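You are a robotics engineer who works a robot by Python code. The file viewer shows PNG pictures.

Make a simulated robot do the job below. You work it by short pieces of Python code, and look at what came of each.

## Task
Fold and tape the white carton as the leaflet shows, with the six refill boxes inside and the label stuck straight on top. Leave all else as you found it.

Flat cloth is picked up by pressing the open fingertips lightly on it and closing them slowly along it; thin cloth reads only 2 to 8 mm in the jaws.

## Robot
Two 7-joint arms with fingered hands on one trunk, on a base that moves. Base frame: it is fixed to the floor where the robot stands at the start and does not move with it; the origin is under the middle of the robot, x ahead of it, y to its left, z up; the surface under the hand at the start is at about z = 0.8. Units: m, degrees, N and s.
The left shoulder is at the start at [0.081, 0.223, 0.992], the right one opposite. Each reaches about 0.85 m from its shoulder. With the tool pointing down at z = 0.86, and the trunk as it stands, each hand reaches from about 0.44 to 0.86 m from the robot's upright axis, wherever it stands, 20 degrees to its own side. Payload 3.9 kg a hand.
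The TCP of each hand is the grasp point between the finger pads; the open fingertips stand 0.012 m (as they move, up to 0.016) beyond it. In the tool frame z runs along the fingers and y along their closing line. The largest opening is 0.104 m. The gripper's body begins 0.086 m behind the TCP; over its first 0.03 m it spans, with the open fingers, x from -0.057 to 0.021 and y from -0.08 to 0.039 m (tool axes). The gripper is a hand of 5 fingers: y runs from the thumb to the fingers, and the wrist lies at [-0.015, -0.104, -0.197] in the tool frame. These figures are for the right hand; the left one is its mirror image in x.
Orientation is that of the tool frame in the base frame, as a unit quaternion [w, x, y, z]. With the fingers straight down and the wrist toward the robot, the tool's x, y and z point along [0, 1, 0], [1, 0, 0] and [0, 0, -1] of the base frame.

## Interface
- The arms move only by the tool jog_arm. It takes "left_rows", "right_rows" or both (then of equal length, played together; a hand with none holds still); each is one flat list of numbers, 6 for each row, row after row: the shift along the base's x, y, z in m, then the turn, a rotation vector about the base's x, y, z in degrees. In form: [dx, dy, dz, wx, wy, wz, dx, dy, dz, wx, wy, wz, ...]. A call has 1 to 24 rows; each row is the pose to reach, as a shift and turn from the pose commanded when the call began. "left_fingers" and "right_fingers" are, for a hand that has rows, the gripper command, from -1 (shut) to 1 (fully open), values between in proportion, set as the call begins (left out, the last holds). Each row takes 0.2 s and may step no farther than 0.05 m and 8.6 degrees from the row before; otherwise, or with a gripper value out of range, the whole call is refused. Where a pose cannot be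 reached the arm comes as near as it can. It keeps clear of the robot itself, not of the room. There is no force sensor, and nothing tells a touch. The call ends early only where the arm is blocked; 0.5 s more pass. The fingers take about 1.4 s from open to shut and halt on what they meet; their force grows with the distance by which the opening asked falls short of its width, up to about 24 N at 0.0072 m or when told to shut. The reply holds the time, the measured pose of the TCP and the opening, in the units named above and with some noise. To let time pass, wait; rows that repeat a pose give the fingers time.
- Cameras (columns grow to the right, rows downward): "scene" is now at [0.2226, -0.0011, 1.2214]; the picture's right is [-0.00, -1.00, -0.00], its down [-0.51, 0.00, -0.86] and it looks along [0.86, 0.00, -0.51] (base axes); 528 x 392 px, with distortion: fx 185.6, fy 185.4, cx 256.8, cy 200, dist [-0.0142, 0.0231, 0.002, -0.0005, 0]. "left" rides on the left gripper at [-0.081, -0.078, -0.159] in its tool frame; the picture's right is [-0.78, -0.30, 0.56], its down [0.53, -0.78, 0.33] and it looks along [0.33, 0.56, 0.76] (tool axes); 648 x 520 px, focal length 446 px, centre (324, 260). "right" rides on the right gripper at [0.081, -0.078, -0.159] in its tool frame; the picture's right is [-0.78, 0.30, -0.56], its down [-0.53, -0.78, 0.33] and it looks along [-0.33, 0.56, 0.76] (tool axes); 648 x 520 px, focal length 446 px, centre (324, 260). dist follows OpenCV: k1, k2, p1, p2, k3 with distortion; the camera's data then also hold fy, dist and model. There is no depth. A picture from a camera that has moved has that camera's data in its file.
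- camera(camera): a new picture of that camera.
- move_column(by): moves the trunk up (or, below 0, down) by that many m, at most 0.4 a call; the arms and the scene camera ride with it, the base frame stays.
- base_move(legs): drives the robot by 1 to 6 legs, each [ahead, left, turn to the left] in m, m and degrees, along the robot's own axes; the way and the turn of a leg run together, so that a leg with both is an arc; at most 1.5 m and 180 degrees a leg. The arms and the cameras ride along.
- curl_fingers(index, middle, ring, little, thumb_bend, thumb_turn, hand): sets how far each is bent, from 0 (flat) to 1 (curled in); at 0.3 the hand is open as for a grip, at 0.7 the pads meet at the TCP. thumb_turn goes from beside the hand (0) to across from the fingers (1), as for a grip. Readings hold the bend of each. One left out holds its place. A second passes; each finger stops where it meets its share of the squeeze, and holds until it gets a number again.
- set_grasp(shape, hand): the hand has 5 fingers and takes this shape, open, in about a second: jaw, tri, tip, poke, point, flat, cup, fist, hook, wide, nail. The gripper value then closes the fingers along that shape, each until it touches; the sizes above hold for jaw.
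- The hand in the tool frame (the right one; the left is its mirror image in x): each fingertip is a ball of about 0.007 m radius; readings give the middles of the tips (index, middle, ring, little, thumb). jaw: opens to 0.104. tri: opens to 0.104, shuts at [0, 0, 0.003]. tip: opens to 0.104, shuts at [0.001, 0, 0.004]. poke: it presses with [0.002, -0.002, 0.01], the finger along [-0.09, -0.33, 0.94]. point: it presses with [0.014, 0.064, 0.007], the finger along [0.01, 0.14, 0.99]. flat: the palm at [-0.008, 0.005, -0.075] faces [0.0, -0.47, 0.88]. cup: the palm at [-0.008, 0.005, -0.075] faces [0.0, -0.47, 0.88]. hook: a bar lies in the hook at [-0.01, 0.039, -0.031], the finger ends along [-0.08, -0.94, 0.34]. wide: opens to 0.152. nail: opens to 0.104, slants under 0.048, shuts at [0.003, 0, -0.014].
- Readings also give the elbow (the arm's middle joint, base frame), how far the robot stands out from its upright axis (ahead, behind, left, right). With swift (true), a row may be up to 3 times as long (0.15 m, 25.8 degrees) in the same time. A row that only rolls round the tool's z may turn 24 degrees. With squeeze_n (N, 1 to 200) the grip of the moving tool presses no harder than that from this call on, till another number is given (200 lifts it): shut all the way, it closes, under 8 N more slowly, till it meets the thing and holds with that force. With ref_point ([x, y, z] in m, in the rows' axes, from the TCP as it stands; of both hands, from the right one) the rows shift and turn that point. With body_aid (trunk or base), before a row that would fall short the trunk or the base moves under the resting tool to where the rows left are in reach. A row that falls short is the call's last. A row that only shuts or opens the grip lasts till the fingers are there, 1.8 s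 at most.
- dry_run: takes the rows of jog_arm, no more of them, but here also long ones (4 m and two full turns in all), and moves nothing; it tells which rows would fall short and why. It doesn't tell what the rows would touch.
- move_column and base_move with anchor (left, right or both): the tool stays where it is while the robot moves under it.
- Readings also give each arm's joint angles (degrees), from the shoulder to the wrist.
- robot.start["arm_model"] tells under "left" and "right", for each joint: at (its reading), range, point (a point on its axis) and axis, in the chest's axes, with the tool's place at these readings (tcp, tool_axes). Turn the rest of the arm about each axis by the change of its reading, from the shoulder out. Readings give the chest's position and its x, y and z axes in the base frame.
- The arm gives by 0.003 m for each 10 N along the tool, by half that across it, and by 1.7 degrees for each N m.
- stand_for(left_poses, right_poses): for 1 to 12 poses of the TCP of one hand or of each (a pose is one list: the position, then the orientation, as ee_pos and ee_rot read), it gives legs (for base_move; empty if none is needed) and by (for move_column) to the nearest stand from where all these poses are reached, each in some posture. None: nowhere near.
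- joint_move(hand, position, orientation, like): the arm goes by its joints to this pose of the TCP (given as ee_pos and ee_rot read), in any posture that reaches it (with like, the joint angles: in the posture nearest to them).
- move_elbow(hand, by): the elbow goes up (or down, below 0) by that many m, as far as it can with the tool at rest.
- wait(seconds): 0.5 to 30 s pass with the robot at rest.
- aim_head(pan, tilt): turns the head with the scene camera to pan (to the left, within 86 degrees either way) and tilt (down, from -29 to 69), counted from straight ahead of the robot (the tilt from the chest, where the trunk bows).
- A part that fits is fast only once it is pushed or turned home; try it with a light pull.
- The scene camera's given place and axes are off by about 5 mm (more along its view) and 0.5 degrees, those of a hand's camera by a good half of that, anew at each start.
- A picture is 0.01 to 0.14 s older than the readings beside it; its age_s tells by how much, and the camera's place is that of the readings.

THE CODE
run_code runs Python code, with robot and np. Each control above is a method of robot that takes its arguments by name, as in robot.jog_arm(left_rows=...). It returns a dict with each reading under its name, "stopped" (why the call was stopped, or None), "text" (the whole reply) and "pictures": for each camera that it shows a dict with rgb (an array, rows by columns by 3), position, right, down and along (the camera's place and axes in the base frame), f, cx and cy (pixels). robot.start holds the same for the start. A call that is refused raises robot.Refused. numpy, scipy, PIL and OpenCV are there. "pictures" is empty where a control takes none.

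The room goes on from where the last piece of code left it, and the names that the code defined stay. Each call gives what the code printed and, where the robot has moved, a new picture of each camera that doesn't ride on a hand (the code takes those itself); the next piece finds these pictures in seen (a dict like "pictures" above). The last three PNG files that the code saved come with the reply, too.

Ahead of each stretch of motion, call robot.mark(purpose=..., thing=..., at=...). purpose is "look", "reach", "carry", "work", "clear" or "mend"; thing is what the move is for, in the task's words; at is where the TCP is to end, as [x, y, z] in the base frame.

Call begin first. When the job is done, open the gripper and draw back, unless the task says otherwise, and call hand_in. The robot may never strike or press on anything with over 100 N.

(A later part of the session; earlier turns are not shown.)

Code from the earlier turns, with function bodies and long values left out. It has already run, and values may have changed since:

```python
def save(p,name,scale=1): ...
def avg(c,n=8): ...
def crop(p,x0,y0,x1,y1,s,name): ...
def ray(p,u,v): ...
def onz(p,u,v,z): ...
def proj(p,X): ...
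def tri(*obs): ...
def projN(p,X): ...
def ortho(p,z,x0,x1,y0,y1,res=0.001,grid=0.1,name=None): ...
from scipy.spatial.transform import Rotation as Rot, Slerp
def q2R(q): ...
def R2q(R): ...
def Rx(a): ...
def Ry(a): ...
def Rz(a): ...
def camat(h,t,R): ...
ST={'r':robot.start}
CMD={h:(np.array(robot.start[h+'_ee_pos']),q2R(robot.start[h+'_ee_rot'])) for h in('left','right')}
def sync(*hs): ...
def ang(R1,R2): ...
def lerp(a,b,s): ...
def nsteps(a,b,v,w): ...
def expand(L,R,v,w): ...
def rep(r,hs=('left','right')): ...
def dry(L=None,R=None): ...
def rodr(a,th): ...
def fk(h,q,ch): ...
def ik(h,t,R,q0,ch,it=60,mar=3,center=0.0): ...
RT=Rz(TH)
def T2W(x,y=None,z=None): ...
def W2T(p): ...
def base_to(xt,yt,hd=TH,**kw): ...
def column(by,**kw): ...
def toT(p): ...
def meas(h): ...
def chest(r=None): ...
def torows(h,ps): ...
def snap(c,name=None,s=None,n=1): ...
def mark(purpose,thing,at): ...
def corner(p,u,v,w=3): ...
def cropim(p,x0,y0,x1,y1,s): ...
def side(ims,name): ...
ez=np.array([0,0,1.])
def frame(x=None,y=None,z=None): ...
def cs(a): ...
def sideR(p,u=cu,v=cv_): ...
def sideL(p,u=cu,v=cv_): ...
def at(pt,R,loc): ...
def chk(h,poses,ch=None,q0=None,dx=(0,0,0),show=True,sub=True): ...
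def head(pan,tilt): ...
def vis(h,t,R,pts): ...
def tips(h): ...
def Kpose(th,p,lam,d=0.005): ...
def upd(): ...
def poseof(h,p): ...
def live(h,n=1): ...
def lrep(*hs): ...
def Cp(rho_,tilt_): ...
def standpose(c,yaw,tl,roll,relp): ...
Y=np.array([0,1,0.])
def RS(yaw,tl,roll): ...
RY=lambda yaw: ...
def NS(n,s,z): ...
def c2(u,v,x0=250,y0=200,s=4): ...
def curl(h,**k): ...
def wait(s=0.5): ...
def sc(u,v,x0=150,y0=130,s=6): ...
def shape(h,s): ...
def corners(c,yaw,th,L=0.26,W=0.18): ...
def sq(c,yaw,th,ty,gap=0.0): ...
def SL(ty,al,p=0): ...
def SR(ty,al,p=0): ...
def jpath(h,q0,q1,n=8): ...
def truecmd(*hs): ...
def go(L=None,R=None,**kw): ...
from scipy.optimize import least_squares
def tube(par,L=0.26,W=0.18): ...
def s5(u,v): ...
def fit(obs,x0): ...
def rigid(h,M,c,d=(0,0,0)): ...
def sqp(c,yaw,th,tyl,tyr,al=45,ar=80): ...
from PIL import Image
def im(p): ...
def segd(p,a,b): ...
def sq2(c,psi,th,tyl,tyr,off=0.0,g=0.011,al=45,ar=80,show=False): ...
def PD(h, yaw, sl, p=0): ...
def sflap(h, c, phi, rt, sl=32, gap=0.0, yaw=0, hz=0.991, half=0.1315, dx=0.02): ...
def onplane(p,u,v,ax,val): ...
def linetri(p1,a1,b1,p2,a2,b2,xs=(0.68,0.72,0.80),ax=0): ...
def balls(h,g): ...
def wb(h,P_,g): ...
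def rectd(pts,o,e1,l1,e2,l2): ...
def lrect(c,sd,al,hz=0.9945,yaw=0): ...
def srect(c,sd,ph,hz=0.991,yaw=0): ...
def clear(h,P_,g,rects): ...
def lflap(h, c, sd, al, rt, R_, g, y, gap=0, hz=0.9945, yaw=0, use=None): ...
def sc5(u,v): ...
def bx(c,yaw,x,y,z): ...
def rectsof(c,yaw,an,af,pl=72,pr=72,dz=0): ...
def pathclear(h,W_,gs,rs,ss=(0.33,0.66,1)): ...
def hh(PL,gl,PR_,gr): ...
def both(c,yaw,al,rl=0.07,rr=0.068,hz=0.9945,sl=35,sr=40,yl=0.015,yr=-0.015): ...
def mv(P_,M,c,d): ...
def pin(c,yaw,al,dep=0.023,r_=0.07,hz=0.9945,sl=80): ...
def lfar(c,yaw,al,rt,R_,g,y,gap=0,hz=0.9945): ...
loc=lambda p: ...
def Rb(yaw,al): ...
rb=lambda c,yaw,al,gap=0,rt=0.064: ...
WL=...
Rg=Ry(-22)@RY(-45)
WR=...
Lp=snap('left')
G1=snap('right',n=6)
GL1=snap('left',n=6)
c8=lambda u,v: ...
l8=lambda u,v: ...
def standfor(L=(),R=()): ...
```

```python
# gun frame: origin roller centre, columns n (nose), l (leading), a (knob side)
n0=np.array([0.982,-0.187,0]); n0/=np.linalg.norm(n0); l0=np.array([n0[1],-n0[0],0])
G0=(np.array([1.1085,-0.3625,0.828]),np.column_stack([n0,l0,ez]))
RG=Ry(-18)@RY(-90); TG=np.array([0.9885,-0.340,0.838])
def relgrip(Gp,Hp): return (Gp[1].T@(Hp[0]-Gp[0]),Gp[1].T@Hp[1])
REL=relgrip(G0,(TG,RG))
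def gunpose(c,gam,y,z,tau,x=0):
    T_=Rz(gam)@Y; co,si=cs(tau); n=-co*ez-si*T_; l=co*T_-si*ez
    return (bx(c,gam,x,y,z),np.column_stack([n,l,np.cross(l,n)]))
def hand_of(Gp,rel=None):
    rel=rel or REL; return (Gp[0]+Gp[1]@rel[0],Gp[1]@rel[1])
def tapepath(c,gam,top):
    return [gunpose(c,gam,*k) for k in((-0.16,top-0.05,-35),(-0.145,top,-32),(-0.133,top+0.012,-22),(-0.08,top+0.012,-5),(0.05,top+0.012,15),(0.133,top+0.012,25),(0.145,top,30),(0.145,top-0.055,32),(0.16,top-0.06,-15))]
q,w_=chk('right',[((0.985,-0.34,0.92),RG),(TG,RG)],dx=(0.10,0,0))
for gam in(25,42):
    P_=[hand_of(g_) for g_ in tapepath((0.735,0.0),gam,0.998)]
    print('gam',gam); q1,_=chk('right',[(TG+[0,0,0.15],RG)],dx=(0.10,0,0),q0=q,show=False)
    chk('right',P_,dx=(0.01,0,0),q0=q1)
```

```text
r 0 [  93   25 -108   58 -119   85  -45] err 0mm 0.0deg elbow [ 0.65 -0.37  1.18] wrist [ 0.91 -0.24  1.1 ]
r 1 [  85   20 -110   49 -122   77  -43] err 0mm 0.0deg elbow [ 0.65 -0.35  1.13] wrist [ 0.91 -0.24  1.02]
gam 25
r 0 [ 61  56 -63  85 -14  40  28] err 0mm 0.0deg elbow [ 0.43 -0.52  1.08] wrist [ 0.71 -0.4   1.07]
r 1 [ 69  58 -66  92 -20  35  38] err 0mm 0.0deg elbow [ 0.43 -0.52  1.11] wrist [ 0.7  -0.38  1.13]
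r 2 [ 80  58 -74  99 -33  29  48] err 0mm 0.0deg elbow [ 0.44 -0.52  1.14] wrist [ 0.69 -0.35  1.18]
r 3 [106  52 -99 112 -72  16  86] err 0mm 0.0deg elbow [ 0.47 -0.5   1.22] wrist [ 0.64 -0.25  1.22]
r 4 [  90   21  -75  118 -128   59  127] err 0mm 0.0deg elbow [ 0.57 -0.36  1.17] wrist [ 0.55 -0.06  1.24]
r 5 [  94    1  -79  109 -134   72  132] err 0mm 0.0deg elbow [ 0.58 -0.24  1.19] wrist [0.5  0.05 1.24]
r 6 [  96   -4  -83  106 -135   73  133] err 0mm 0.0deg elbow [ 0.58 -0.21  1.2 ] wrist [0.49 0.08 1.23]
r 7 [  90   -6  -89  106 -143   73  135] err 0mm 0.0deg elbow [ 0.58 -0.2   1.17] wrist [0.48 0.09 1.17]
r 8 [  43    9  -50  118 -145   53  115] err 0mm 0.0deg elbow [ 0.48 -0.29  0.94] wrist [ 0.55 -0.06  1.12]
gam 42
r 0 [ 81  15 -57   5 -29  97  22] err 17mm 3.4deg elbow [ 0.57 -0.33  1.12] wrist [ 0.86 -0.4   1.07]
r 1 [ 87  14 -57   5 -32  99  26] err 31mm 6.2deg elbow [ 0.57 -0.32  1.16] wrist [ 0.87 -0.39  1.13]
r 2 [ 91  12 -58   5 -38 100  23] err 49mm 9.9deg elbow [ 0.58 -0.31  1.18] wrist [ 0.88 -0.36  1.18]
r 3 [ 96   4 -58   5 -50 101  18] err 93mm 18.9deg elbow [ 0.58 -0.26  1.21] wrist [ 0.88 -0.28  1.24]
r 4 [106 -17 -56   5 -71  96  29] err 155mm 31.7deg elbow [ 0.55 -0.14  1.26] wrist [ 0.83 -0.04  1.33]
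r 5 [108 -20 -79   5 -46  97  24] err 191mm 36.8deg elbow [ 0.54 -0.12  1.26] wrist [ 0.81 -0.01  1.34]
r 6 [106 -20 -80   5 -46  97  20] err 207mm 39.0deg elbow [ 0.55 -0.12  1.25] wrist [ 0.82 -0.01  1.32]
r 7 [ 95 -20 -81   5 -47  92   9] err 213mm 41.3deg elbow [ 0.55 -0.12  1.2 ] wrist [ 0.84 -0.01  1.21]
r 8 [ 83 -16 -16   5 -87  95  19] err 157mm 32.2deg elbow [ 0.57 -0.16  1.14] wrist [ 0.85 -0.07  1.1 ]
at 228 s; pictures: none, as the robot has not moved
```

```python
RG=Ry(-15)@RY(-90)
mark('reach','tape gun',(0.975,-0.34,0.91))
base_to(0.325,-0.0367,-17.3,anchor='right'); truecmd('left'); truecmd('right')
print(CMD['left'][0],CMD['right'][0])
shape('right','wide')
pre=(np.array([0.972,-0.34,0.905]),RG)
r=dry(R=[pre,(TG,RG)])
if 'every row' in r['text']:
    go(R=[pre],v=0.025)
    G2=snap('right','G2.png',2,n=3); lrep('right')
```

```text
base T [ 0.3244 -0.0326  0.    ] -17.2 None
left cmd shift [-0.4  2.3  0.3] 5
right cmd shift [ 0.1 -0.8 -0.9] 5
[0.7641 0.1212 1.1214] [ 0.9512 -0.36    0.963 ]
t 231.2 None [0.15, 0.17, 0.14, 0.06, 0.0, 1.0] [[0.0061, 0.082, -0.0143], [-0.0115, 0.081, -0.0115], [-0.0273, 0.0821, -0.0158], [-0.0457, 0.0719, -0.0322], [0.0016, -0.0831, -0.0146]]
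every row is in reach
right fingertips at the last pose, as now bent (base frame): [[0.822, -0.696, 0.853], [0.807, -0.69, 0.847], [0.791, -0.686, 0.847], [0.772, -0.671, 0.858], [0.866, -0.537, 0.853]]
t 233.8
 right: pos [ 0.9723 -0.34    0.905 ] err [ 0.3  0.  -0. ]mm 0.4deg w=0.1518 q=[79.0, 26.6, -80.3, 60.4, -140.3, 97.1, -53.3]
 live right [ 0.9739 -0.3398  0.9053] err [1.9 0.2 0.3] 0.23 bend [0.14, 0.16, 0.13, 0.0, 0.0, 1.0] 
   tips [[0.976, -0.4219, 0.9216], [0.9595, -0.4226, 0.9152], [0.9699, -0.2569, 0.92]]
at 234 s; pictures: scene, G2.png
```

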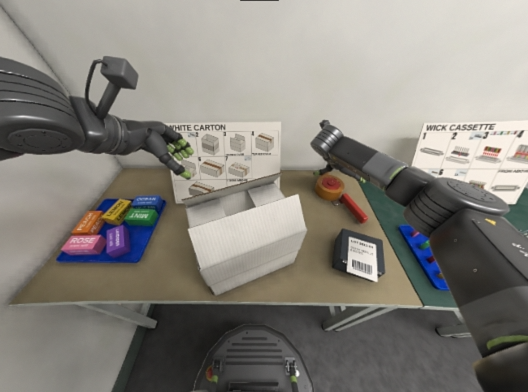

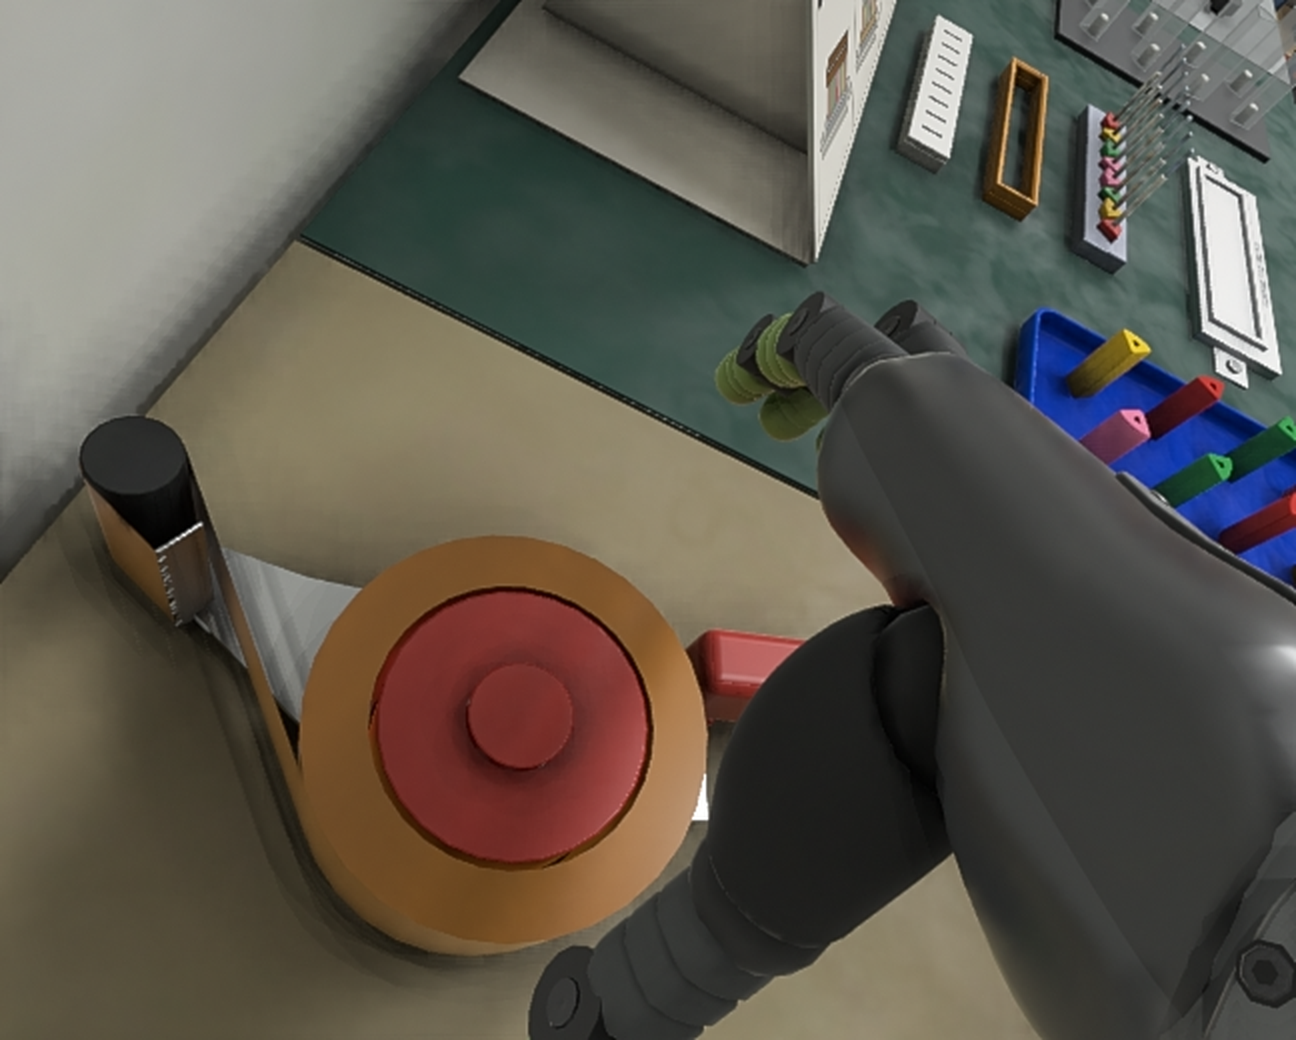

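```python
h2=lambda u,v:(u/2-0.25,v/2-0.25)
print('roller',tri((G1,*c8(432,181)),(G2,*h2(134,456))))
print('blade tip',tri((G1,*c8(283,380)),(G2,*h2(157,551))),'root',tri((G1,*c8(441,397)),(G2,*h2(201,524))))
print('knob',tri((G1,*h2(391,789)),(G2,*h2(522,716))))
print('blade bottom',tri((G1,*c8(225,712)),(G2,*h2(177,625))))
for z in(0.853,): ortho(G2,z,0.88,1.14,-0.44,-0.26,res=0.00025,grid=0.02,name='O.png')
print([onz(G2,*h2(*p),0.84).round(4) for p in((711,630),(803,640),(706,688),(760,692))])
print([onz(G2,*h2(*p),0.803).round(4) for p in((222,548),(290,572),(360,588),(200,622),(245,668))])
```

```text
roller (array([ 1.1066, -0.362 ,  0.8543]), [0.0005, 0.0005])
blade tip (array([ 1.0884, -0.3423,  0.8526]), [0.0004, 0.0004]) root (array([ 1.0841, -0.3545,  0.8513]), [0.0001, 0.0001])
knob (array([ 0.9888, -0.3405,  0.8556]), [0.0004, 0.0004])
blade bottom (array([ 1.0881, -0.3425,  0.8021]), [0.0001, 0.0001])
[array([ 0.9425, -0.3966,  0.84  ]), array([ 0.9117, -0.4079,  0.84  ]), array([ 0.9387, -0.3777,  0.84  ]), array([ 0.9216, -0.3842,  0.84  ])]
[array([ 1.09  , -0.3697,  0.803 ]), array([ 1.0687, -0.3716,  0.803 ]), array([ 1.0476, -0.3764,  0.803 ]), array([ 1.0829, -0.3459,  0.803 ]), array([ 1.0647, -0.3387,  0.803 ])]
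at 234 s; pictures: O.png
```

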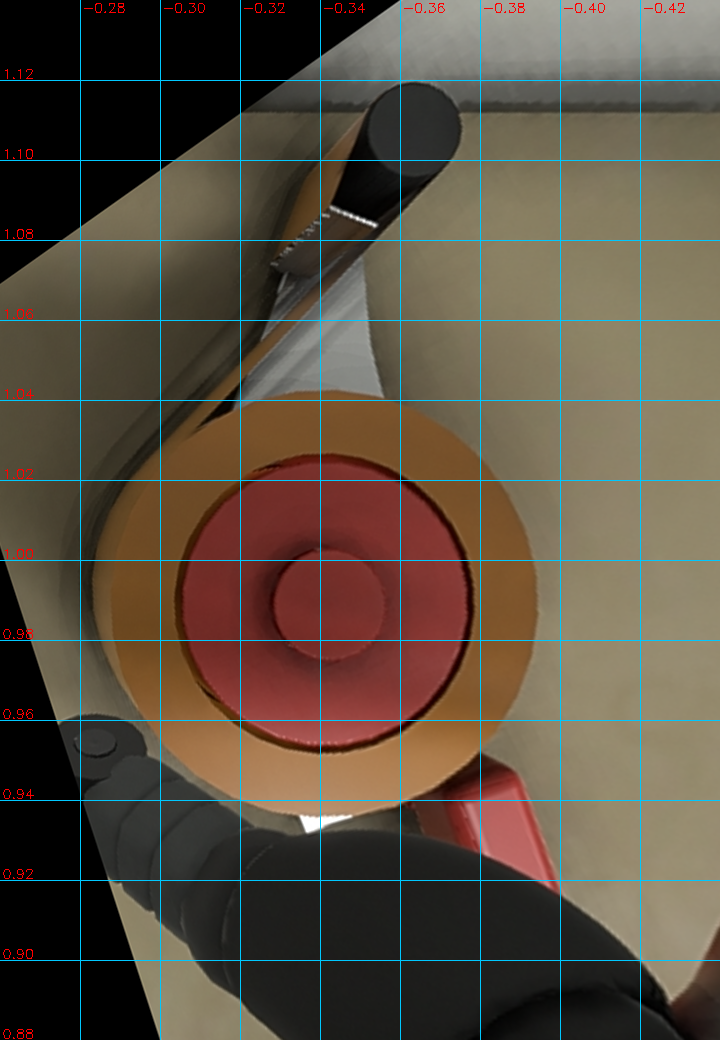

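```python
TG=np.array([0.9905,-0.341,0.838])
G0=(np.array([1.1075,-0.363,0.828]),G0[1])
mark('reach','tape gun',TG)
go(R=[(TG+[-0.004,0,0.025],RG),(TG,RG)],rf=0.75,v=[0.02,0.012],quiet=True)
r=go(R=[None,None,None],rf=-1)
lrep('right'); print(r['right_fingertips'])
G3=snap('right','G3.png',2,n=3)
```

```text
t 237.7
 right: pos [ 0.9893 -0.3406  0.8379] err [-1.2  0.4 -0.1]mm 0.3deg w=0.1096 q=[74.8, 19.8, -82.5, 45.5, -142.0, 86.7, -54.1]
 live right [ 0.9919 -0.339   0.8386] err [1.4 2.  0.6] 0.3 bend [0.3, 0.31, 0.34, 0.26, 0.38, 0.97] 
   tips [[0.9971, -0.3992, 0.8407], [0.9821, -0.396, 0.8316], [0.992, -0.28, 0.8371]]
[[0.0054, 0.0603, -0.0005], [-0.0114, 0.057, 0.0045], [-0.0279, 0.0553, 0.0], [-0.043, 0.0597, -0.0213], [-0.0001, -0.059, 0.0014]]
at 238 s; pictures: scene, G3.png
```

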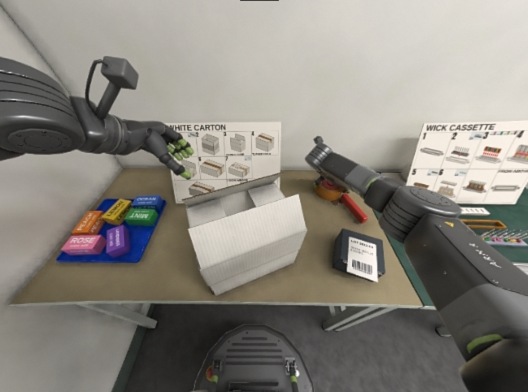

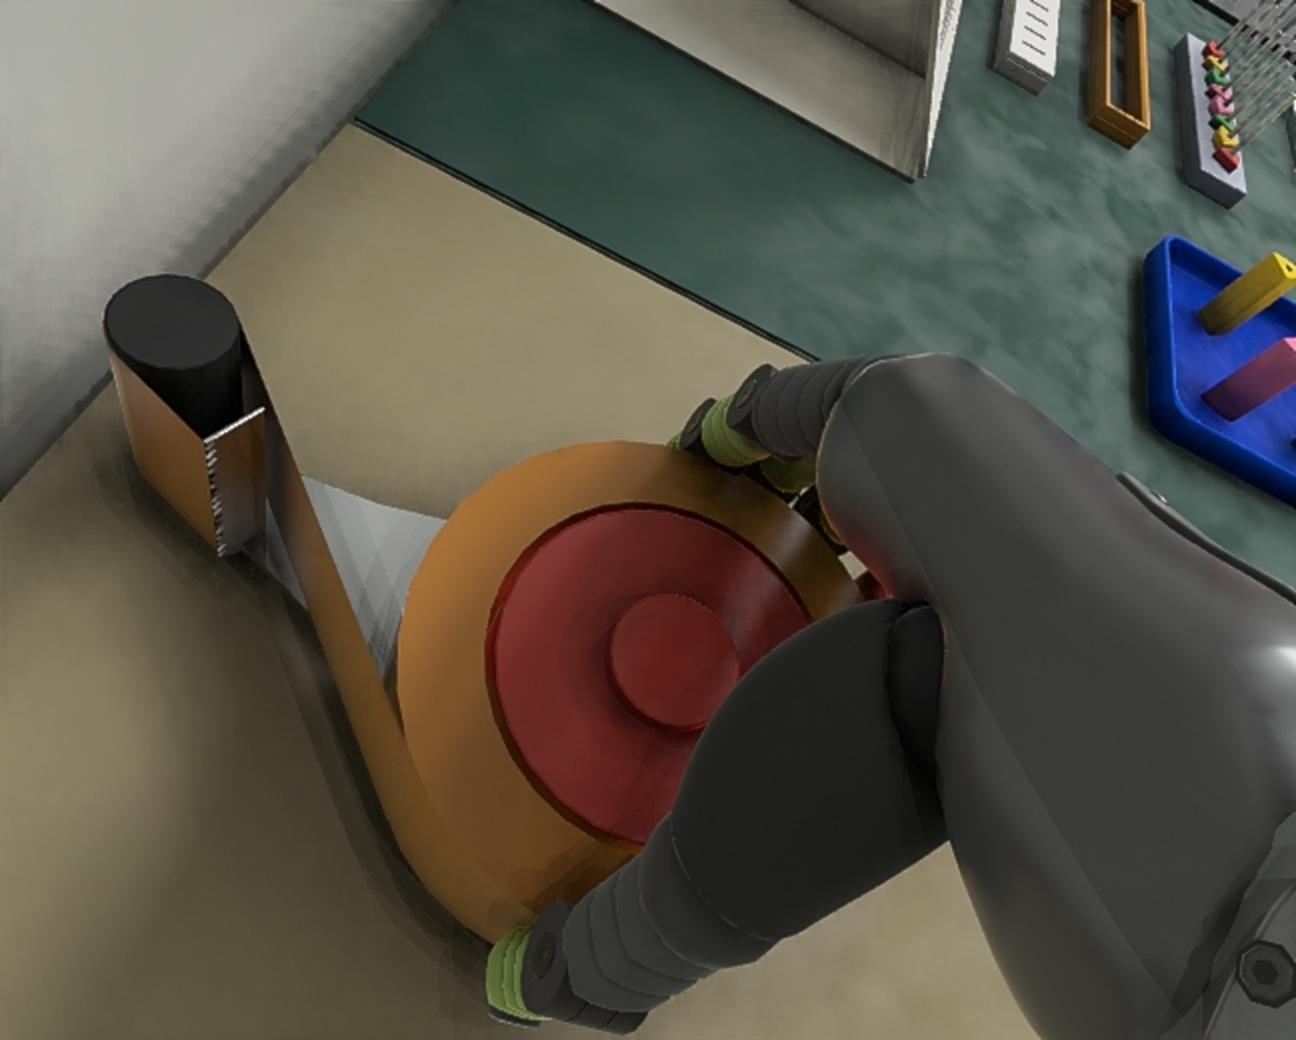

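```python
print('roller',onz(G3,*h2(173,321),0.854).round(4),'blade',onz(G3,*h2(205,440),0.8526).round(4),'knob',onz(G3,*h2(675,661),0.8556).round(4))
HP3=live('right',3)
mark('carry','tape gun',TG+[-0.015,0,0.035])
go(R=[(TG+[-0.002,0,0.012],RG),(TG+[-0.015,0,0.035],Rz(7)@RG)],v=0.008,w=3)
lrep('right'); print(ST['r']['right_fingertips'])
G4=snap('right',n=3)
d_=Image.blend(im(G3),im(G4),0.5); side([im(G4),d_],'H.png')
```

```text
roller [ 1.1076 -0.3617  0.854 ] blade [ 1.0891 -0.3416  0.8526] knob [ 0.9894 -0.3395  0.8556]
t 239.4
 right: pos [ 0.9746 -0.3417  0.8732] err [-0.9 -0.7  0.2]mm 0.4deg w=0.1003 q=[76.6, 28.8, -82.5, 62.5, -141.2, 89.6, -56.0]
 live right [ 0.9762 -0.3403  0.873 ] err [0.7 0.7 0. ] 0.37 bend [0.3, 0.3, 0.34, 0.32, 0.37, 0.97] 
   tips [[0.9906, -0.4008, 0.8742], [0.9743, -0.3999, 0.8663], [0.9689, -0.282, 0.872]]
[[0.0067, 0.0619, 0.0005], [-0.0109, 0.0589, 0.0039], [-0.0279, 0.0553, 0.0], [-0.0429, 0.0553, -0.0178], [-0.0002, -0.0587, 0.0012]]
at 239 s; pictures: scene, H.png
```

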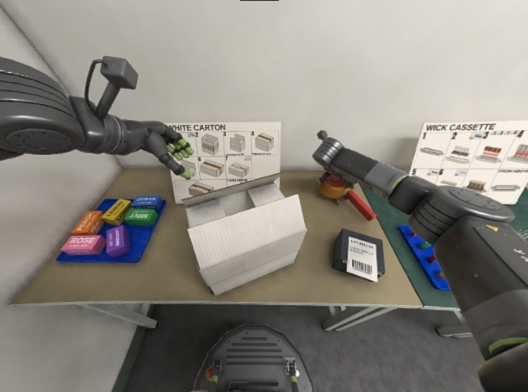

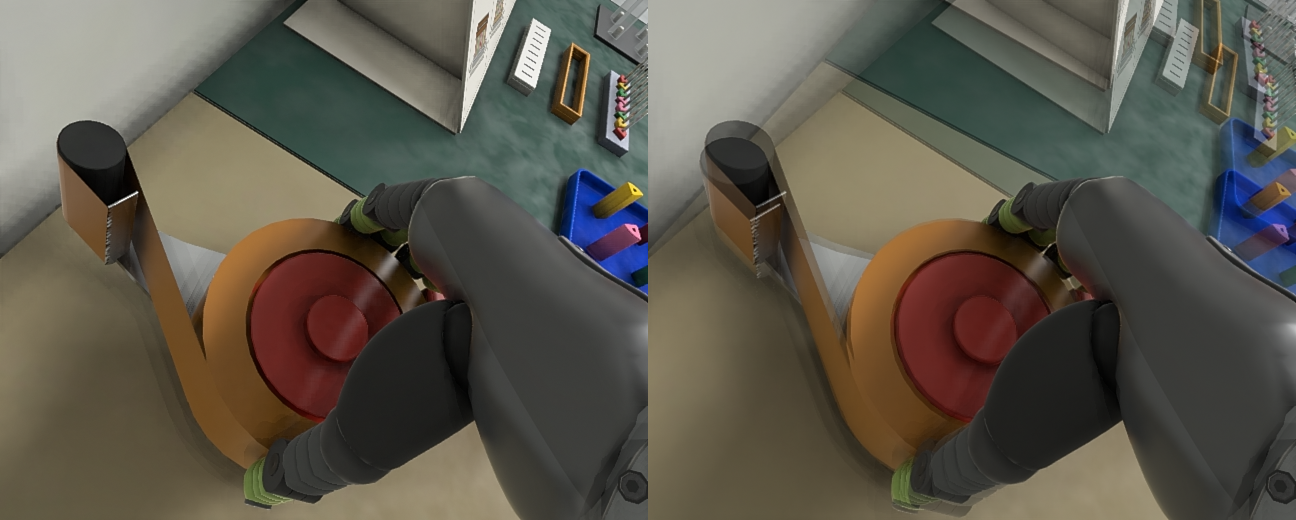

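```python
S=snap('scene',n=2)
side([cropim(S,160,150,340,310,6)],'S.png')
GP=dict(roller=(1.1076,-0.3617,0.854),btip=(1.0891,-0.3416,0.8526),bbot=(1.0891,-0.3416,0.8025),knob=(0.9894,-0.3395,0.8556))
o_=np.array([1.1076,-0.3617,0.828]); n0=np.array([1.1076-0.9894,-0.3617+0.3395,0]); n0/=np.linalg.norm(n0); l0=np.array([n0[1],-n0[0],0])
G0=(o_,np.column_stack([n0,l0,ez])); GLOC={k:G0[1].T@(np.array(v)-o_) for k,v in GP.items()}
GLOC['broot']=G0[1].T@(onz(G3,*h2(264,410),0.8526)-o_)
print({k:v.round(4) for k,v in GLOC.items()}, proj(G3,np.array(GP['bbot'])),h2(222,553))
REL0=relgrip(G0,HP3)
side([cropim(G4,40,100,160,280,5),cropim(G4,280,270,400,390,5)],'H.png')
print(chest())
```

```text
{'roller': array([0.   , 0.   , 0.026]), 'btip': array([-0.0219, -0.0163,  0.0246]), 'bbot': array([-0.0219, -0.0163, -0.0255]), 'knob': array([-0.1203, -0.    ,  0.0276]), 'broot': array([-0.0251, -0.0041,  0.0246])} [109.0785 276.5001] (110.75, 276.25)
(array([ 0.3087, -0.0333,  1.1767]), array([[ 0.9992, -0.0037,  0.0391],
       [ 0.0036,  1.    ,  0.0001],
       [-0.0391,  0.    ,  0.9992]]))
at 239 s; pictures: S.png, H.png
```

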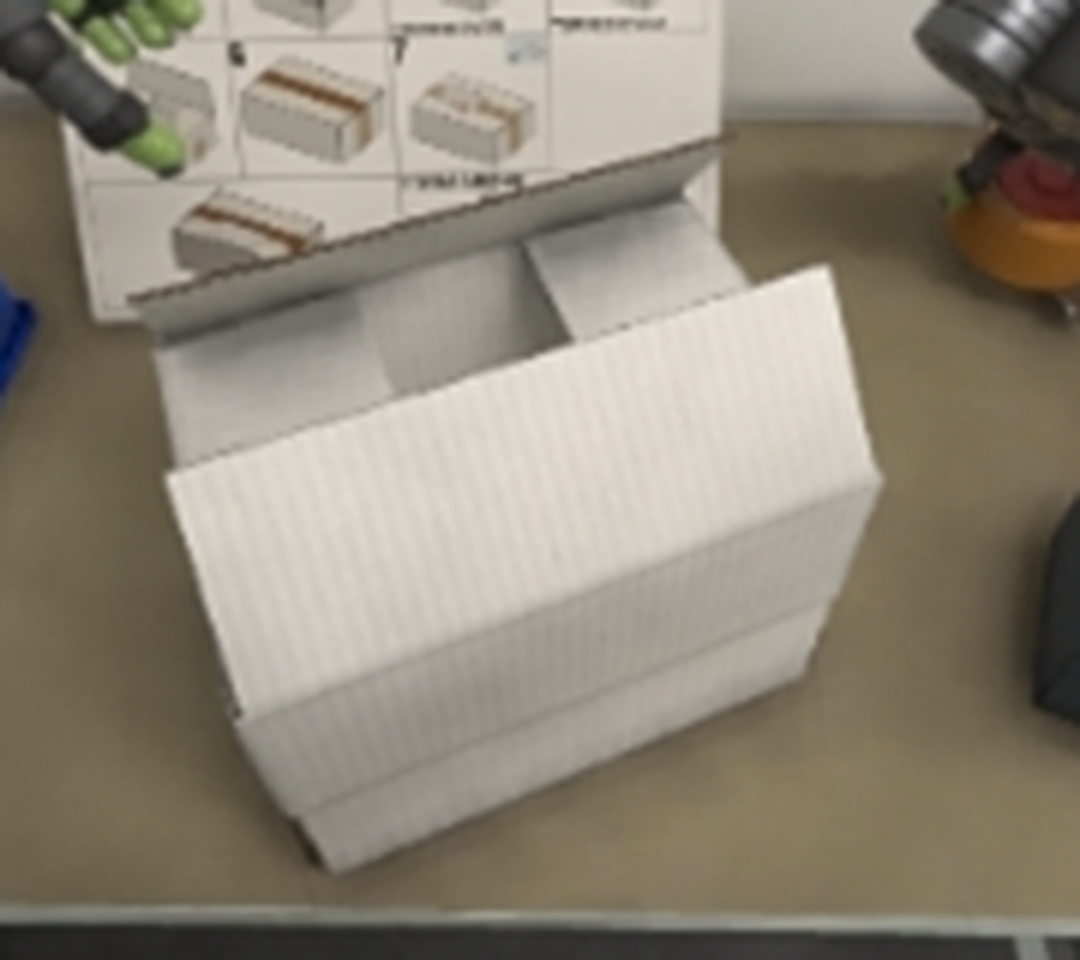

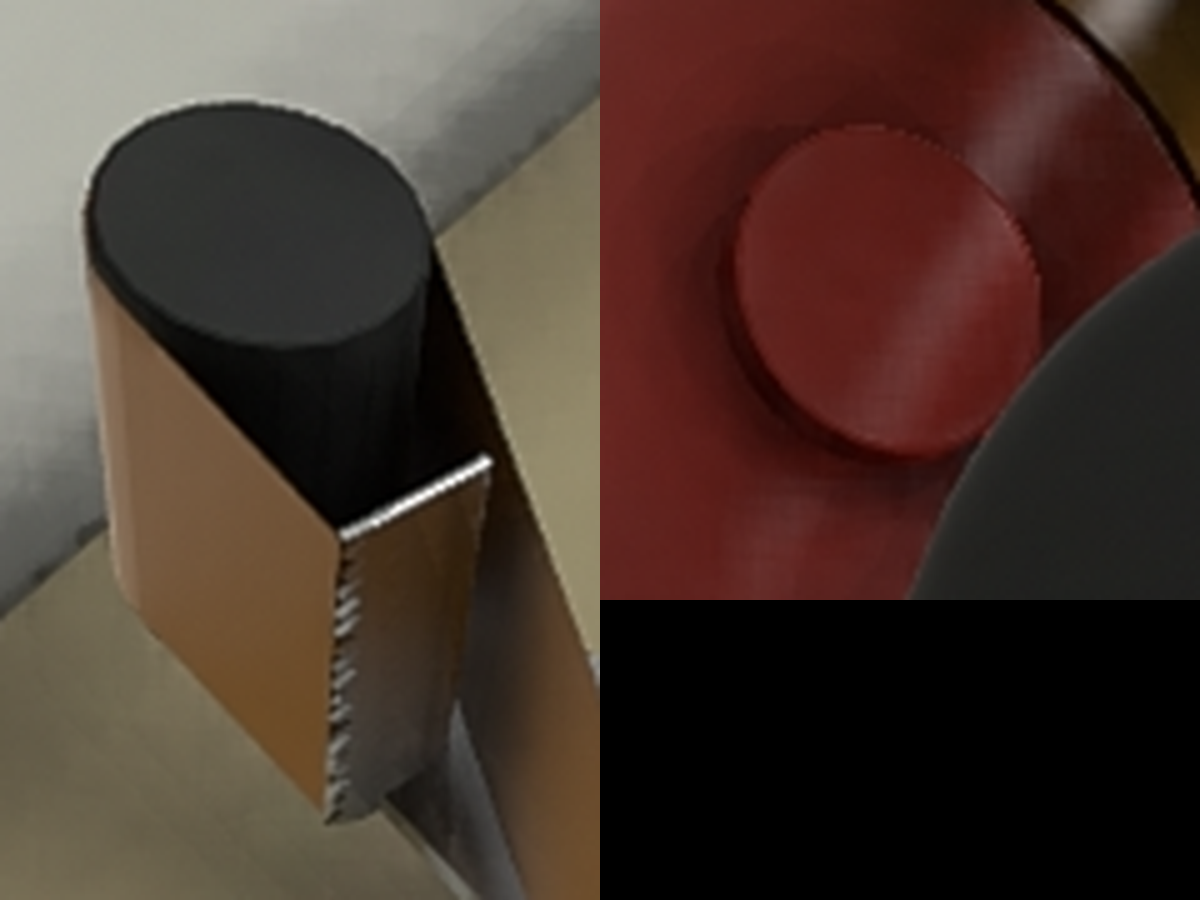

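```python
GLOC['bbot']=G0[1].T@(tri((G1,*c8(225,712)),(G3,*h2(222,553)))[0]-o_+[0.0007,0.001,0]); print(GLOC['bbot'],proj(G3,o_+G0[1]@GLOC['bbot']),h2(222,553))
GLOC['bbot']=G0[1].T@(onz(G3,*h2(222,553),0.8025)-o_)
def gunfit(p,obs,show=True):
    Hp=poseof('right',p); R0=Hp[1]@REL0[1].T; t0=Hp[0]-R0@REL0[0]; k=GLOC['knob']*[1,1,0.3]
    def G(x):
        R_=R0@Rot.from_rotvec(x[3:]).as_matrix(); return t0+R0@(k+x[:3])-R_@k,R_
    f=lambda x:np.concatenate([proj(p,G(x)[0]+G(x)[1]@GLOC[n_])-np.array(uv) for n_,uv in obs.items()]+[x[:3]*150,x[3:]*3])
    s=least_squares(f,np.zeros(6))
    if show: print('gun shift mm',(s.x[:3]*1000).round(1),'turn deg (n,l,a)',np.degrees(s.x[3:]).round(1),'res',s.fun[:-6].round(1))
    return G(s.x),relgrip(G(s.x),Hp)
g5=lambda u,v:(40+u/5-0.4,100+v/5-0.4); k5=lambda u,v:(280+(u-600)/5-0.4,270+v/5-0.4)
_,REL=gunfit(G4,dict(roller=g5(260,224),btip=g5(341,537),bbot=g5(328,822),broot=g5(489,461),knob=k5(889,290)))
s6=lambda u,v:(160+u/6-0.42,150+v/6-0.42)
print('D',onz(S,*s6(240,718),0.995),'C',onz(S,*s6(882,480),0.995),'B',onz(S,*s6(688,195),0.993),'A',onz(S,*s6(155,350),0.993),'Dbot',onz(S,*s6(337,876),0.8),onz(S,*s6(803,678),0.8))
print('leaflet foot',onz(S,*s6(97,322),0.8),onz(S,*s6(718,240),0.8))
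```

```text
[-0.0211 -0.0162 -0.0276] [108.1164 277.2781] (110.75, 276.25)
gun shift mm [ 1.5  2.  -2.7] turn deg (n,l,a) [-2.  -4.6  0.3] res [ 0.1  0.1 -0.3 -0.7 -0.  -0.3  0.   0.9  0.2 -0. ]
D [0.5717 0.0868 0.995 ] C [ 0.6706 -0.1557  0.995 ] B [ 0.8444 -0.0866  0.993 ] A [0.7402 0.1613 0.993 ] Dbot [0.5717 0.0848 0.8   ] [ 0.6706 -0.152   0.8   ]
leaflet foot [0.9236 0.3048 0.8   ] [ 1.0053 -0.1319  0.8   ]
at 239 s; pictures: none, as the robot has not moved
```

```python
hA=G0[1].T@(np.array([0.941,-0.386,0.825])-o_); hB=G0[1].T@(np.array([0.815,-0.433,0.825])-o_)
GB=np.array([[*(hA+(hB-hA)*s),0.018] for s in np.linspace(0,1,6)]+[[-0.12+0.03*np.cos(a),0.03*np.sin(a),0,0.034] for a in np.arange(0,6.2,0.785)]+[[0,0,z,0.012] for z in(-0.02,0,0.02)]+[[-0.05,0,-0.02,0.015]])
print(hA.round(3),hB.round(3))
def armballs(pts):
    out=[]
    for a,b,r_ in((pts[1],pts[3],0.055),(pts[3],pts[5],0.047)):
        out+=[[*(a+(b-a)*s),r_] for s in np.linspace(0,1,7)]
    return np.array(out)
def mind(A,B):
    d=np.linalg.norm(A[:,None,:3]-B[None,:,:3],axis=2)-A[:,None,3]-B[None,:,3]; return d.min()
def HB(h,P_,g): p,r,_=wb(h,P_,g); return np.c_[p,r]
def gunb(Gp): return np.c_[Gp[0]+GB[:,:3]@Gp[1].T,GB[:,3]]
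ch0=chest(); b0=np.array([0.3244,-0.0326,0])
def chat(bxy,dl,dz=0): return (np.array([*bxy,dz])+Rz(dl)@(ch0[0]-b0),Rz(dl)@ch0[1])
def track(h,poses,ch,q):
    cur=fk(h,q,ch)[:2]; out=[]
    for P_ in poses:
        k=nsteps(cur,P_,0.05,10)
        for j in range(k): q,ep,er,pts=ik(h,*lerp(cur,P_,(j+1)/k),q,ch,center=6)
        cur=P_; out.append((q,ep*1000+er,pts))
    return out
def study(c,gam,bxy,dl,RLs,dz=0,top=0.998,cy=0.0):
    ch=chat(bxy,dl,dz); GPs=tapepath(c,gam,top); PR_=[hand_of(g_) for g_ in GPs]
    tr=track('right',PR_,ch,np.array([61,56,-63,85,-14,40,28.]))
    body=np.array([[*(ch[0]+ch[1]@[0,y_,z_]),0.12] for y_ in(-0.07,0.07) for z_ in(0,-0.15)]+[[*(ch[0]+ch[1]@[0.1,0,0.25]),0.11]])
    cb=min(mind(np.vstack([gunb(g_),HB('right',p_,1)]),body) for g_,p_ in zip(GPs,PR_))
    print(f'gam {gam} base {bxy} hd {dl}: R err {max(t[1] for t in tr):.0f} q4 {tr[0][0][3]:.0f}..{max(t[0][3] for t in tr):.0f} body {cb*1000:.0f}')
    for nm_,R_ in RLs.items():
        R_=Rz(dl)@R_; B,_n=balls('left',-0.8); i=((B[:,:3]@R_.T)[:,2]-B[:,3]).argmin()
        PL=(bx(c,gam,0.066,cy,top+0.007)-R_@B[i,:3],R_)
        tl=track('left',[PL],ch,np.array([100,55,-85,110,-105,55,-100.]))[0]
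        Lh=HB('left',PL,-0.8); La=armballs(tl[2]); d1=[];d2=[]
        for k in range(3,len(GPs)):
            for s in(0.5,1):
                g_=lerp(GPs[k-1],GPs[k],s); Rb_=np.vstack([gunb(g_),HB('right',hand_of(g_),1)]); d1.append(mind(Rb_,Lh)); d2.append(mind(Rb_,La))
        print(f'   {nm_}: err {tl[1]:.0f} q {tl[0].round()} elbow {tl[2][3].round(2)} hand {min(d1)*1000:.0f} arm {min(d2)*1000:.0f}')
RLs={'ty-10,45':SL(-10,45),'ty-15,35,-20':SL(-15,35,-20),'ty-25,50':SL(-25,50),'ty0,30,-35':SL(0,30,-35)}
study((0.707,-0.002),22.5,(0.24,-0.03),0,RLs)
study((0.707,-0.002),22.5,(0.25,0.05),-12,RLs)
study((0.707,-0.002),22.5,(0.27,0.09),-20,RLs)
study((0.735,0),40,(0.27,-0.03),0,RLs)
```

```text
[-0.159  0.055 -0.003] [-0.274  0.124 -0.003]
gam 22.5 base (0.24, -0.03) hd 0: R err 0 q4 99..128 body 68
   ty-10,45: err 0 q [  85.   44.  -84.  105. -105.   37. -109.] elbow [0.51 0.41 1.15] hand -52 arm -61
   ty-15,35,-20: err 0 q [  86.   33.  -77.   82.  -77.   66. -144.] elbow [0.54 0.36 1.15] hand 7 arm -54
   ty-25,50: err 0 q [  74.   42.  -70.   95.  -77.   45. -147.] elbow [0.51 0.4  1.1 ] hand -10 arm -54
   ty0,30,-35: err 0 q [  91.   27.  -81.   73.  -74.   75. -136.] elbow [0.56 0.33 1.17] hand 3 arm -58
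gam 22.5 base (0.25, 0.05) hd -12: R err 0 q4 81..128 body 48
   ty-10,45: err 0 q [  84.   50.  -83.  110. -103.   37. -111.] elbow [0.59 0.45 1.15] hand -23 arm -18
   ty-15,35,-20: err 0 q [  86.   39.  -76.   87.  -76.   66. -145.] elbow [0.62 0.4  1.15] hand 7 arm -55
   ty-25,50: err 0 q [  72.   47.  -68.   99.  -74.   45. -149.] elbow [0.58 0.44 1.1 ] hand -0 arm -21
   ty0,30,-35: err 0 q [  90.   33.  -81.   79.  -73.   75. -135.] elbow [0.63 0.36 1.17] hand 7 arm -57
gam 22.5 base (0.27, 0.09) hd -20: R err 0 q4 71..129 body 34
   ty-10,45: err 0 q [  83.   56.  -82.  114. -101.   37. -113.] elbow [0.64 0.47 1.15] hand -16 arm -21
   ty-15,35,-20: err 0 q [  85.   45.  -75.   93.  -75.   66. -145.] elbow [0.67 0.41 1.15] hand 4 arm -52
   ty-25,50: err 0 q [  71.   53.  -67.  104.  -72.   45. -150.] elbow [0.64 0.46 1.11] hand -2 arm -27
   ty0,30,-35: err 0 q [  90.   39.  -80.   85.  -73.   75. -134.] elbow [0.68 0.38 1.17] hand 7 arm -55
gam 40 base (0.27, -0.03) hd 0: R err 0 q4 67..130 body 59
   ty-10,45: err 0 q [  84.   48.  -83.  109. -104.   37. -110.] elbow [0.52 0.42 1.15] hand -19 arm -11
   ty-15,35,-20: err 0 q [  86.   37.  -76.   86.  -76.   66. -144.] elbow [0.56 0.38 1.15] hand 5 arm -48
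   ty-25,50: err 0 q [  73.   46.  -69.   98.  -75.   45. -148.] elbow [0.52 0.42 1.1 ] hand -2 arm -16
   ty0,30,-35: err 0 q [  91.   31.  -81.   77.  -74.   75. -135.] elbow [0.58 0.35 1.17] hand 8 arm -67
at 239 s; pictures: none, as the robot has not moved
```

```python
def tapepath(c,gam,top,te=24,ts=-30):
    return [gunpose(c,gam,*k) for k in((-0.16,top-0.05,ts),(-0.145,top,ts),(-0.133,top+0.012,-20),(-0.08,top+0.012,-5),(0.05,top+0.012,12),(0.133,top+0.012,te-4),(0.145,top,te),(0.145,top-0.055,te),(0.148,top-0.058,5),(0.16,top-0.06,-20))]
def armballs(pts):
    out=[]
    for a,b,r0,r1 in((pts[1],pts[3],0.06,0.052),(pts[3],pts[5],0.05,0.04)):
        out+=[[*(a+(b-a)*s),r0+(r1-r0)*s] for s in np.linspace(0,1,9)]
    return np.array(out)
def sweep(c,gam,top=0.998,**k):
    GPs=tapepath(c,gam,top,**k); out=[]
    for i in range(4,len(GPs)):
        for s in(0.25,0.5,0.75,1):
            g_=lerp(GPs[i-1],GPs[i],s); out+= [gunb(g_),HB('right',hand_of(g_),1)]
    return np.vstack(out)
c0=(0.707,-0.002); SW=sweep(c0,22.5)
rng=np.random.default_rng(0); res=[]
import time; t0=time.time()
Bl,_n=balls('left',-0.8)
while time.time()-t0<100:
    dl=rng.uniform(-32,0); ah=rng.uniform(0.42,0.52); lf_=rng.uniform(-0.08,0.12); dz=rng.choice([0,0.09])
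    bxy=(np.array([*c0,0])-Rz(dl)@[ah,lf_,0])[:2]
    ty,sl,p=rng.uniform(-40,15),rng.uniform(10,70),rng.uniform(-40,10); cy=rng.uniform(-0.05,0.1)
    R_=Rz(dl)@SL(ty,sl,p); zz=(Bl[:,:3]@R_.T)[:,2]-Bl[:,3]; i=zz.argmin()
    if 'tip' not in _n[i]: continue
    PL=(bx(c0,22.5,0.068,cy,1.005)-R_@Bl[i,:3],R_); Lh=HB('left',PL,-0.8); d1=mind(SW,Lh)
    if d1<0.004: continue
    ch=chat(bxy,dl,dz)
    for q0 in([120,55,-110,100,-95,55,-110.],[90,50,-85,100,-90,50,-130.],[55,45,-45,95,-85,50,-150.],[140,45,-135,95,-60,55,-130.]):
        q,ep,er,pts=ik('left',*PL,np.array(q0),ch,it=25,mar=6)
        if ep>0.001 or er>0.5 or pts[3][1]>0.555: continue
        res.append((min(d1+0.015,mind(SW,armballs(pts))),d1,dl,*bxy,dz,ah,lf_,ty,sl,p,cy,*pts[3],*q,_n[i]))
res.sort(key=lambda r:-r[0]); print(len(res))
for r_ in res[:14]: print(np.round(r_[:15],3).tolist(),np.round(r_[15:22]).tolist(),r_[-1])
```

```text
1984
[0.027, 0.012, -9.43, 0.287, 0.062, 0.09, 0.425, 0.006, -6.749, 10.8, -35.625, 0.0, 0.657, 0.294, 1.361] [112.0, 14.0, -128.0, 79.0, -54.0, 55.0, -139.0] mtip
[0.025, 0.01, -20.39, 0.246, 0.165, 0.09, 0.49, 0.004, 13.818, 10.501, -38.22, 0.028, 0.657, 0.331, 1.355] [111.0, 16.0, -131.0, 72.0, -51.0, 56.0, -128.0] mtip
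[0.025, 0.01, -20.569, 0.235, 0.172, 0.09, 0.503, 0.003, -2.507, 36.168, -32.228, 0.028, 0.658, 0.403, 1.296] [100.0, 28.0, -117.0, 73.0, -42.0, 48.0, -159.0] rtip
[0.025, 0.01, -23.712, 0.234, 0.143, 0.09, 0.491, 0.058, 12.256, 11.265, -39.107, 0.048, 0.657, 0.344, 1.361] [113.0, 26.0, -133.0, 79.0, -52.0, 56.0, -134.0] mtip
[0.024, 0.009, -29.519, 0.319, 0.203, 0.09, 0.439, 0.013, -18.841, 38.896, -18.181, 0.006, 0.771, 0.429, 1.299] [101.0, 40.0, -117.0, 94.0, -49.0, 34.0, -164.0] rtip
[0.024, 0.009, -29.615, 0.348, 0.278, 0.0, 0.45, -0.066, -7.113, 34.502, -24.63, 0.019, 0.799, 0.452, 1.232] [104.0, 31.0, -102.0, 93.0, -68.0, 49.0, -127.0] rtip
[0.024, 0.009, -29.615, 0.348, 0.278, 0.0, 0.45, -0.066, -7.113, 34.502, -24.63, 0.019, 0.804, 0.453, 1.175] [92.0, 31.0, -85.0, 93.0, -80.0, 60.0, -123.0] rtip
[0.024, 0.009, -29.615, 0.348, 0.278, 0.0, 0.45, -0.066, -7.113, 34.502, -24.63, 0.019, 0.794, 0.435, 1.098] [75.0, 27.0, -62.0, 93.0, -95.0, 76.0, -123.0] rtip
[0.024, 0.009, -29.615, 0.348, 0.278, 0.0, 0.45, -0.066, -7.113, 34.502, -24.63, 0.019, 0.783, 0.439, 1.291] [117.0, 26.0, -120.0, 94.0, -50.0, 38.0, -137.0] rtip
[0.024, 0.009, -23.103, 0.275, 0.259, 0.0, 0.5, -0.07, -0.621, 37.704, -27.365, 0.026, 0.707, 0.46, 1.216] [101.0, 27.0, -100.0, 81.0, -63.0, 50.0, -132.0] rtip
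[0.024, 0.009, -23.103, 0.275, 0.259, 0.0, 0.5, -0.07, -0.621, 37.704, -27.365, 0.026, 0.71, 0.461, 1.169] [91.0, 27.0, -84.0, 81.0, -76.0, 60.0, -128.0] rtip
[0.024, 0.009, -23.103, 0.275, 0.259, 0.0, 0.5, -0.07, -0.621, 37.704, -27.365, 0.026, 0.701, 0.443, 1.101] [76.0, 23.0, -61.0, 81.0, -93.0, 74.0, -127.0] rtip
[0.024, 0.009, -23.103, 0.275, 0.259, 0.0, 0.5, -0.07, -0.621, 37.704, -27.365, 0.026, 0.697, 0.448, 1.267] [111.0, 24.0, -117.0, 81.0, -45.0, 42.0, -141.0] rtip
[0.024, 0.009, -29.711, 0.326, 0.291, 0.0, 0.477, -0.066, -28.639, 40.631, -6.886, -0.023, 0.781, 0.445, 1.188] [95.0, 28.0, -95.0, 81.0, -61.0, 44.0, -156.0] rtip
at 239 s; pictures: none, as the robot has not moved
```

```python
print('elbows',W2T(ST['r']['left_elbow']),W2T(ST['r']['right_elbow']))
def lhold(c,gam,R_,cy,top,x=0.068,g=-0.8):
    Bl,_n=balls('left',g); zz=(Bl[:,:3]@R_.T)[:,2]-Bl[:,3]; i=zz.argmin()
    return (bx(c,gam,x,cy,top+0.007)-R_@Bl[i,:3],R_)
for bxy,dl,dz in(((0.26,0.02),-8,0.09),((0.26,0.06),-12,0.09),((0.26,0.10),-16,0.09),((0.26,0.06),-12,0.04),((0.25,-0.03),0,0.09)):
    ch=chat(bxy,dl,dz); GPs=tapepath(c0,22.5,0.998); PR_=[hand_of(g_) for g_ in GPs]
    tr=track('right',PR_,ch,np.array([50,50,-60,85,-14,40,28.]))
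    body=np.array([[*(ch[0]+ch[1]@[0,y_,z_]),0.12] for y_ in(-0.07,0.07) for z_ in(0,-0.15)]+[[*(ch[0]+ch[1]@[0.1,0,0.25]),0.11]])
    cb=min(mind(np.vstack([gunb(g_),HB('right',p_,1)]),body) for g_,p_ in zip(GPs,PR_))
    print(bxy,dl,dz,f'R err {max(t[1] for t in tr):.0f} q4 {tr[0][0][3]:.0f}..{max(t[0][3] for t in tr):.0f} q2min {min(t[0][1] for t in tr):.0f} body {cb*1000:.0f}')
    P1=(bx(c0,22.5,0.01,0.02,1.01),SL(22.5,15)); q,ep,er,pts=ik('left',*P1,np.array([105,35,-100,100,-110,65,-85.]),ch,center=6); print('   ph1',q.round(),round(ep*1000+er),pts[3].round(2))
    for ty,sl,p,cy in((-10,15,-35,0.03),(-15,25,-30,0.03),(0,15,-40,0.03),(-10,15,-35,0.07)):
        PL=lhold(c0,22.5,SL(ty,sl,p),cy,0.998); o=f'   {ty,sl,p,cy} hand {mind(SW,HB("left",PL,-0.8))*1000:.0f}'
        for q0 in([140,20,-140,80,-50,55,-135.],[110,20,-115,80,-55,55,-135.],[90,30,-85,80,-70,60,-135.]):
            q,ep,er,pts=ik('left',*PL,np.array(q0),ch,mar=5); o+=f' | e{ep*1000+er:.0f} el {pts[3].round(2)} arm {mind(SW,armballs(pts))*1000:.0f}'
        print(o)
```

```text
elbows [0.4938 0.4768 1.2289] [ 0.6322 -0.3967  1.0995]
(0.26, 0.02) -8 0.09 R err 0 q4 86..131 q2min 1 body 59
   ph1 [  99.   26. -111.  121. -132.   85.  -42.] 0 [0.63 0.32 1.29]
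   (-10, 15, -35, 0.03) hand -1 | e0 el [0.61 0.3  1.38] arm 14 | e0 el [0.62 0.32 1.34] arm 16 | e0 el [0.62 0.35 1.27] arm -27
   (-15, 25, -30, 0.03) hand 3 | e0 el [0.61 0.34 1.36] arm 22 | e0 el [0.61 0.36 1.32] arm 19 | e0 el [0.61 0.38 1.25] arm -20
   (0, 15, -40, 0.03) hand 1 | e0 el [0.62 0.29 1.37] arm 18 | e0 el [0.62 0.32 1.34] arm 18 | e0 el [0.62 0.34 1.27] arm -28
   (-10, 15, -35, 0.07) hand -1 | e0 el [0.6  0.33 1.39] arm 20 | e0 el [0.61 0.36 1.35] arm 19 | e0 el [0.61 0.38 1.27] arm -6
(0.26, 0.06) -12 0.09 R err 0 q4 77..130 q2min 4 body 67
   ph1 [ 100.   23. -112.  119. -129.   87.  -38.] 0 [0.65 0.32 1.3 ]
   (-10, 15, -35, 0.03) hand -1 | e0 el [0.63 0.31 1.38] arm 24 | e0 el [0.64 0.33 1.34] arm 27 | e0 el [0.64 0.36 1.27] arm -22
   (-15, 25, -30, 0.03) hand 3 | e0 el [0.63 0.35 1.37] arm 34 | e0 el [0.63 0.38 1.33] arm 23 | e0 el [0.63 0.4  1.25] arm -13
   (0, 15, -40, 0.03) hand 1 | e0 el [0.63 0.3  1.38] arm 28 | e0 el [0.64 0.33 1.34] arm 25 | e0 el [0.64 0.36 1.27] arm -24
   (-10, 15, -35, 0.07) hand -1 | e0 el [0.62 0.34 1.39] arm 28 | e0 el [0.63 0.37 1.35] arm 32 | e0 el [0.63 0.4  1.27] arm -2
(0.26, 0.1) -16 0.09 R err 0 q4 66..131 q2min 10 body 81
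   ph1 [ 101.   20. -112.  116. -127.   88.  -35.] 0 [0.67 0.31 1.3 ]
   (-10, 15, -35, 0.03) hand -1 | e0 el [0.65 0.32 1.39] arm 32 | e0 el [0.66 0.34 1.35] arm 28 | e0 el [0.66 0.37 1.27] arm -13
   (-15, 25, -30, 0.03) hand 3 | e0 el [0.65 0.36 1.37] arm 44 | e0 el [0.65 0.39 1.33] arm 27 | e0 el [0.65 0.41 1.25] arm -1
   (0, 15, -40, 0.03) hand 1 | e0 el [0.65 0.31 1.38] arm 37 | e0 el [0.66 0.34 1.34] arm 25 | e0 el [0.66 0.37 1.27] arm -16
   (-10, 15, -35, 0.07) hand -1 | e0 el [0.64 0.35 1.4 ] arm 36 | e0 el [0.65 0.38 1.36] arm 39 | e0 el [0.65 0.41 1.27] arm 7
(0.26, 0.06) -12 0.04 R err 0 q4 83..131 q2min 5 body 60
   ph1 [ 107.   24. -109.  120. -122.   88.  -41.] 0 [0.64 0.32 1.29]
   (-10, 15, -35, 0.03) hand -1 | e0 el [0.62 0.31 1.36] arm 16 | e0 el [0.63 0.34 1.32] arm -1 | e0 el [0.64 0.36 1.24] arm -45
   (-15, 25, -30, 0.03) hand 3 | e0 el [0.62 0.36 1.34] arm 22 | e0 el [0.62 0.38 1.3 ] arm -0 | e0 el [0.63 0.4  1.22] arm -34
   (0, 15, -40, 0.03) hand 1 | e0 el [0.62 0.31 1.35] arm 20 | e0 el [0.63 0.34 1.31] arm -4 | e0 el [0.64 0.36 1.24] arm -47
   (-10, 15, -35, 0.07) hand -1 | e0 el [0.61 0.35 1.37] arm 23 | e0 el [0.62 0.38 1.32] arm 13 | e0 el [0.63 0.4  1.24] arm -24
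(0.25, -0.03) 0 0.09 R err 0 q4 96..130 q2min 0 body 73
   ph1 [  97.   28. -109.  118. -134.   79.  -52.] 0 [0.57 0.33 1.29]
   (-10, 15, -35, 0.03) hand -1 | e0 el [0.57 0.27 1.36] arm -10 | e0 el [0.58 0.29 1.33] arm -14 | e0 el [0.58 0.31 1.26] arm -39
   (-15, 25, -30, 0.03) hand 3 | e0 el [0.57 0.31 1.34] arm -4 | e0 el [0.57 0.33 1.31] arm -16 | e0 el [0.56 0.34 1.24] arm -50
   (0, 15, -40, 0.03) hand 1 | e0 el [0.58 0.26 1.36] arm -7 | e0 el [0.58 0.29 1.32] arm -12 | e0 el [0.58 0.31 1.26] arm -43
   (-10, 15, -35, 0.07) hand -1 | e0 el [0.56 0.3  1.37] arm 0 | e0 el [0.56 0.33 1.33] arm -7 | e0 el [0.56 0.35 1.26] arm -34
at 239 s; pictures: none, as the robot has not moved
```

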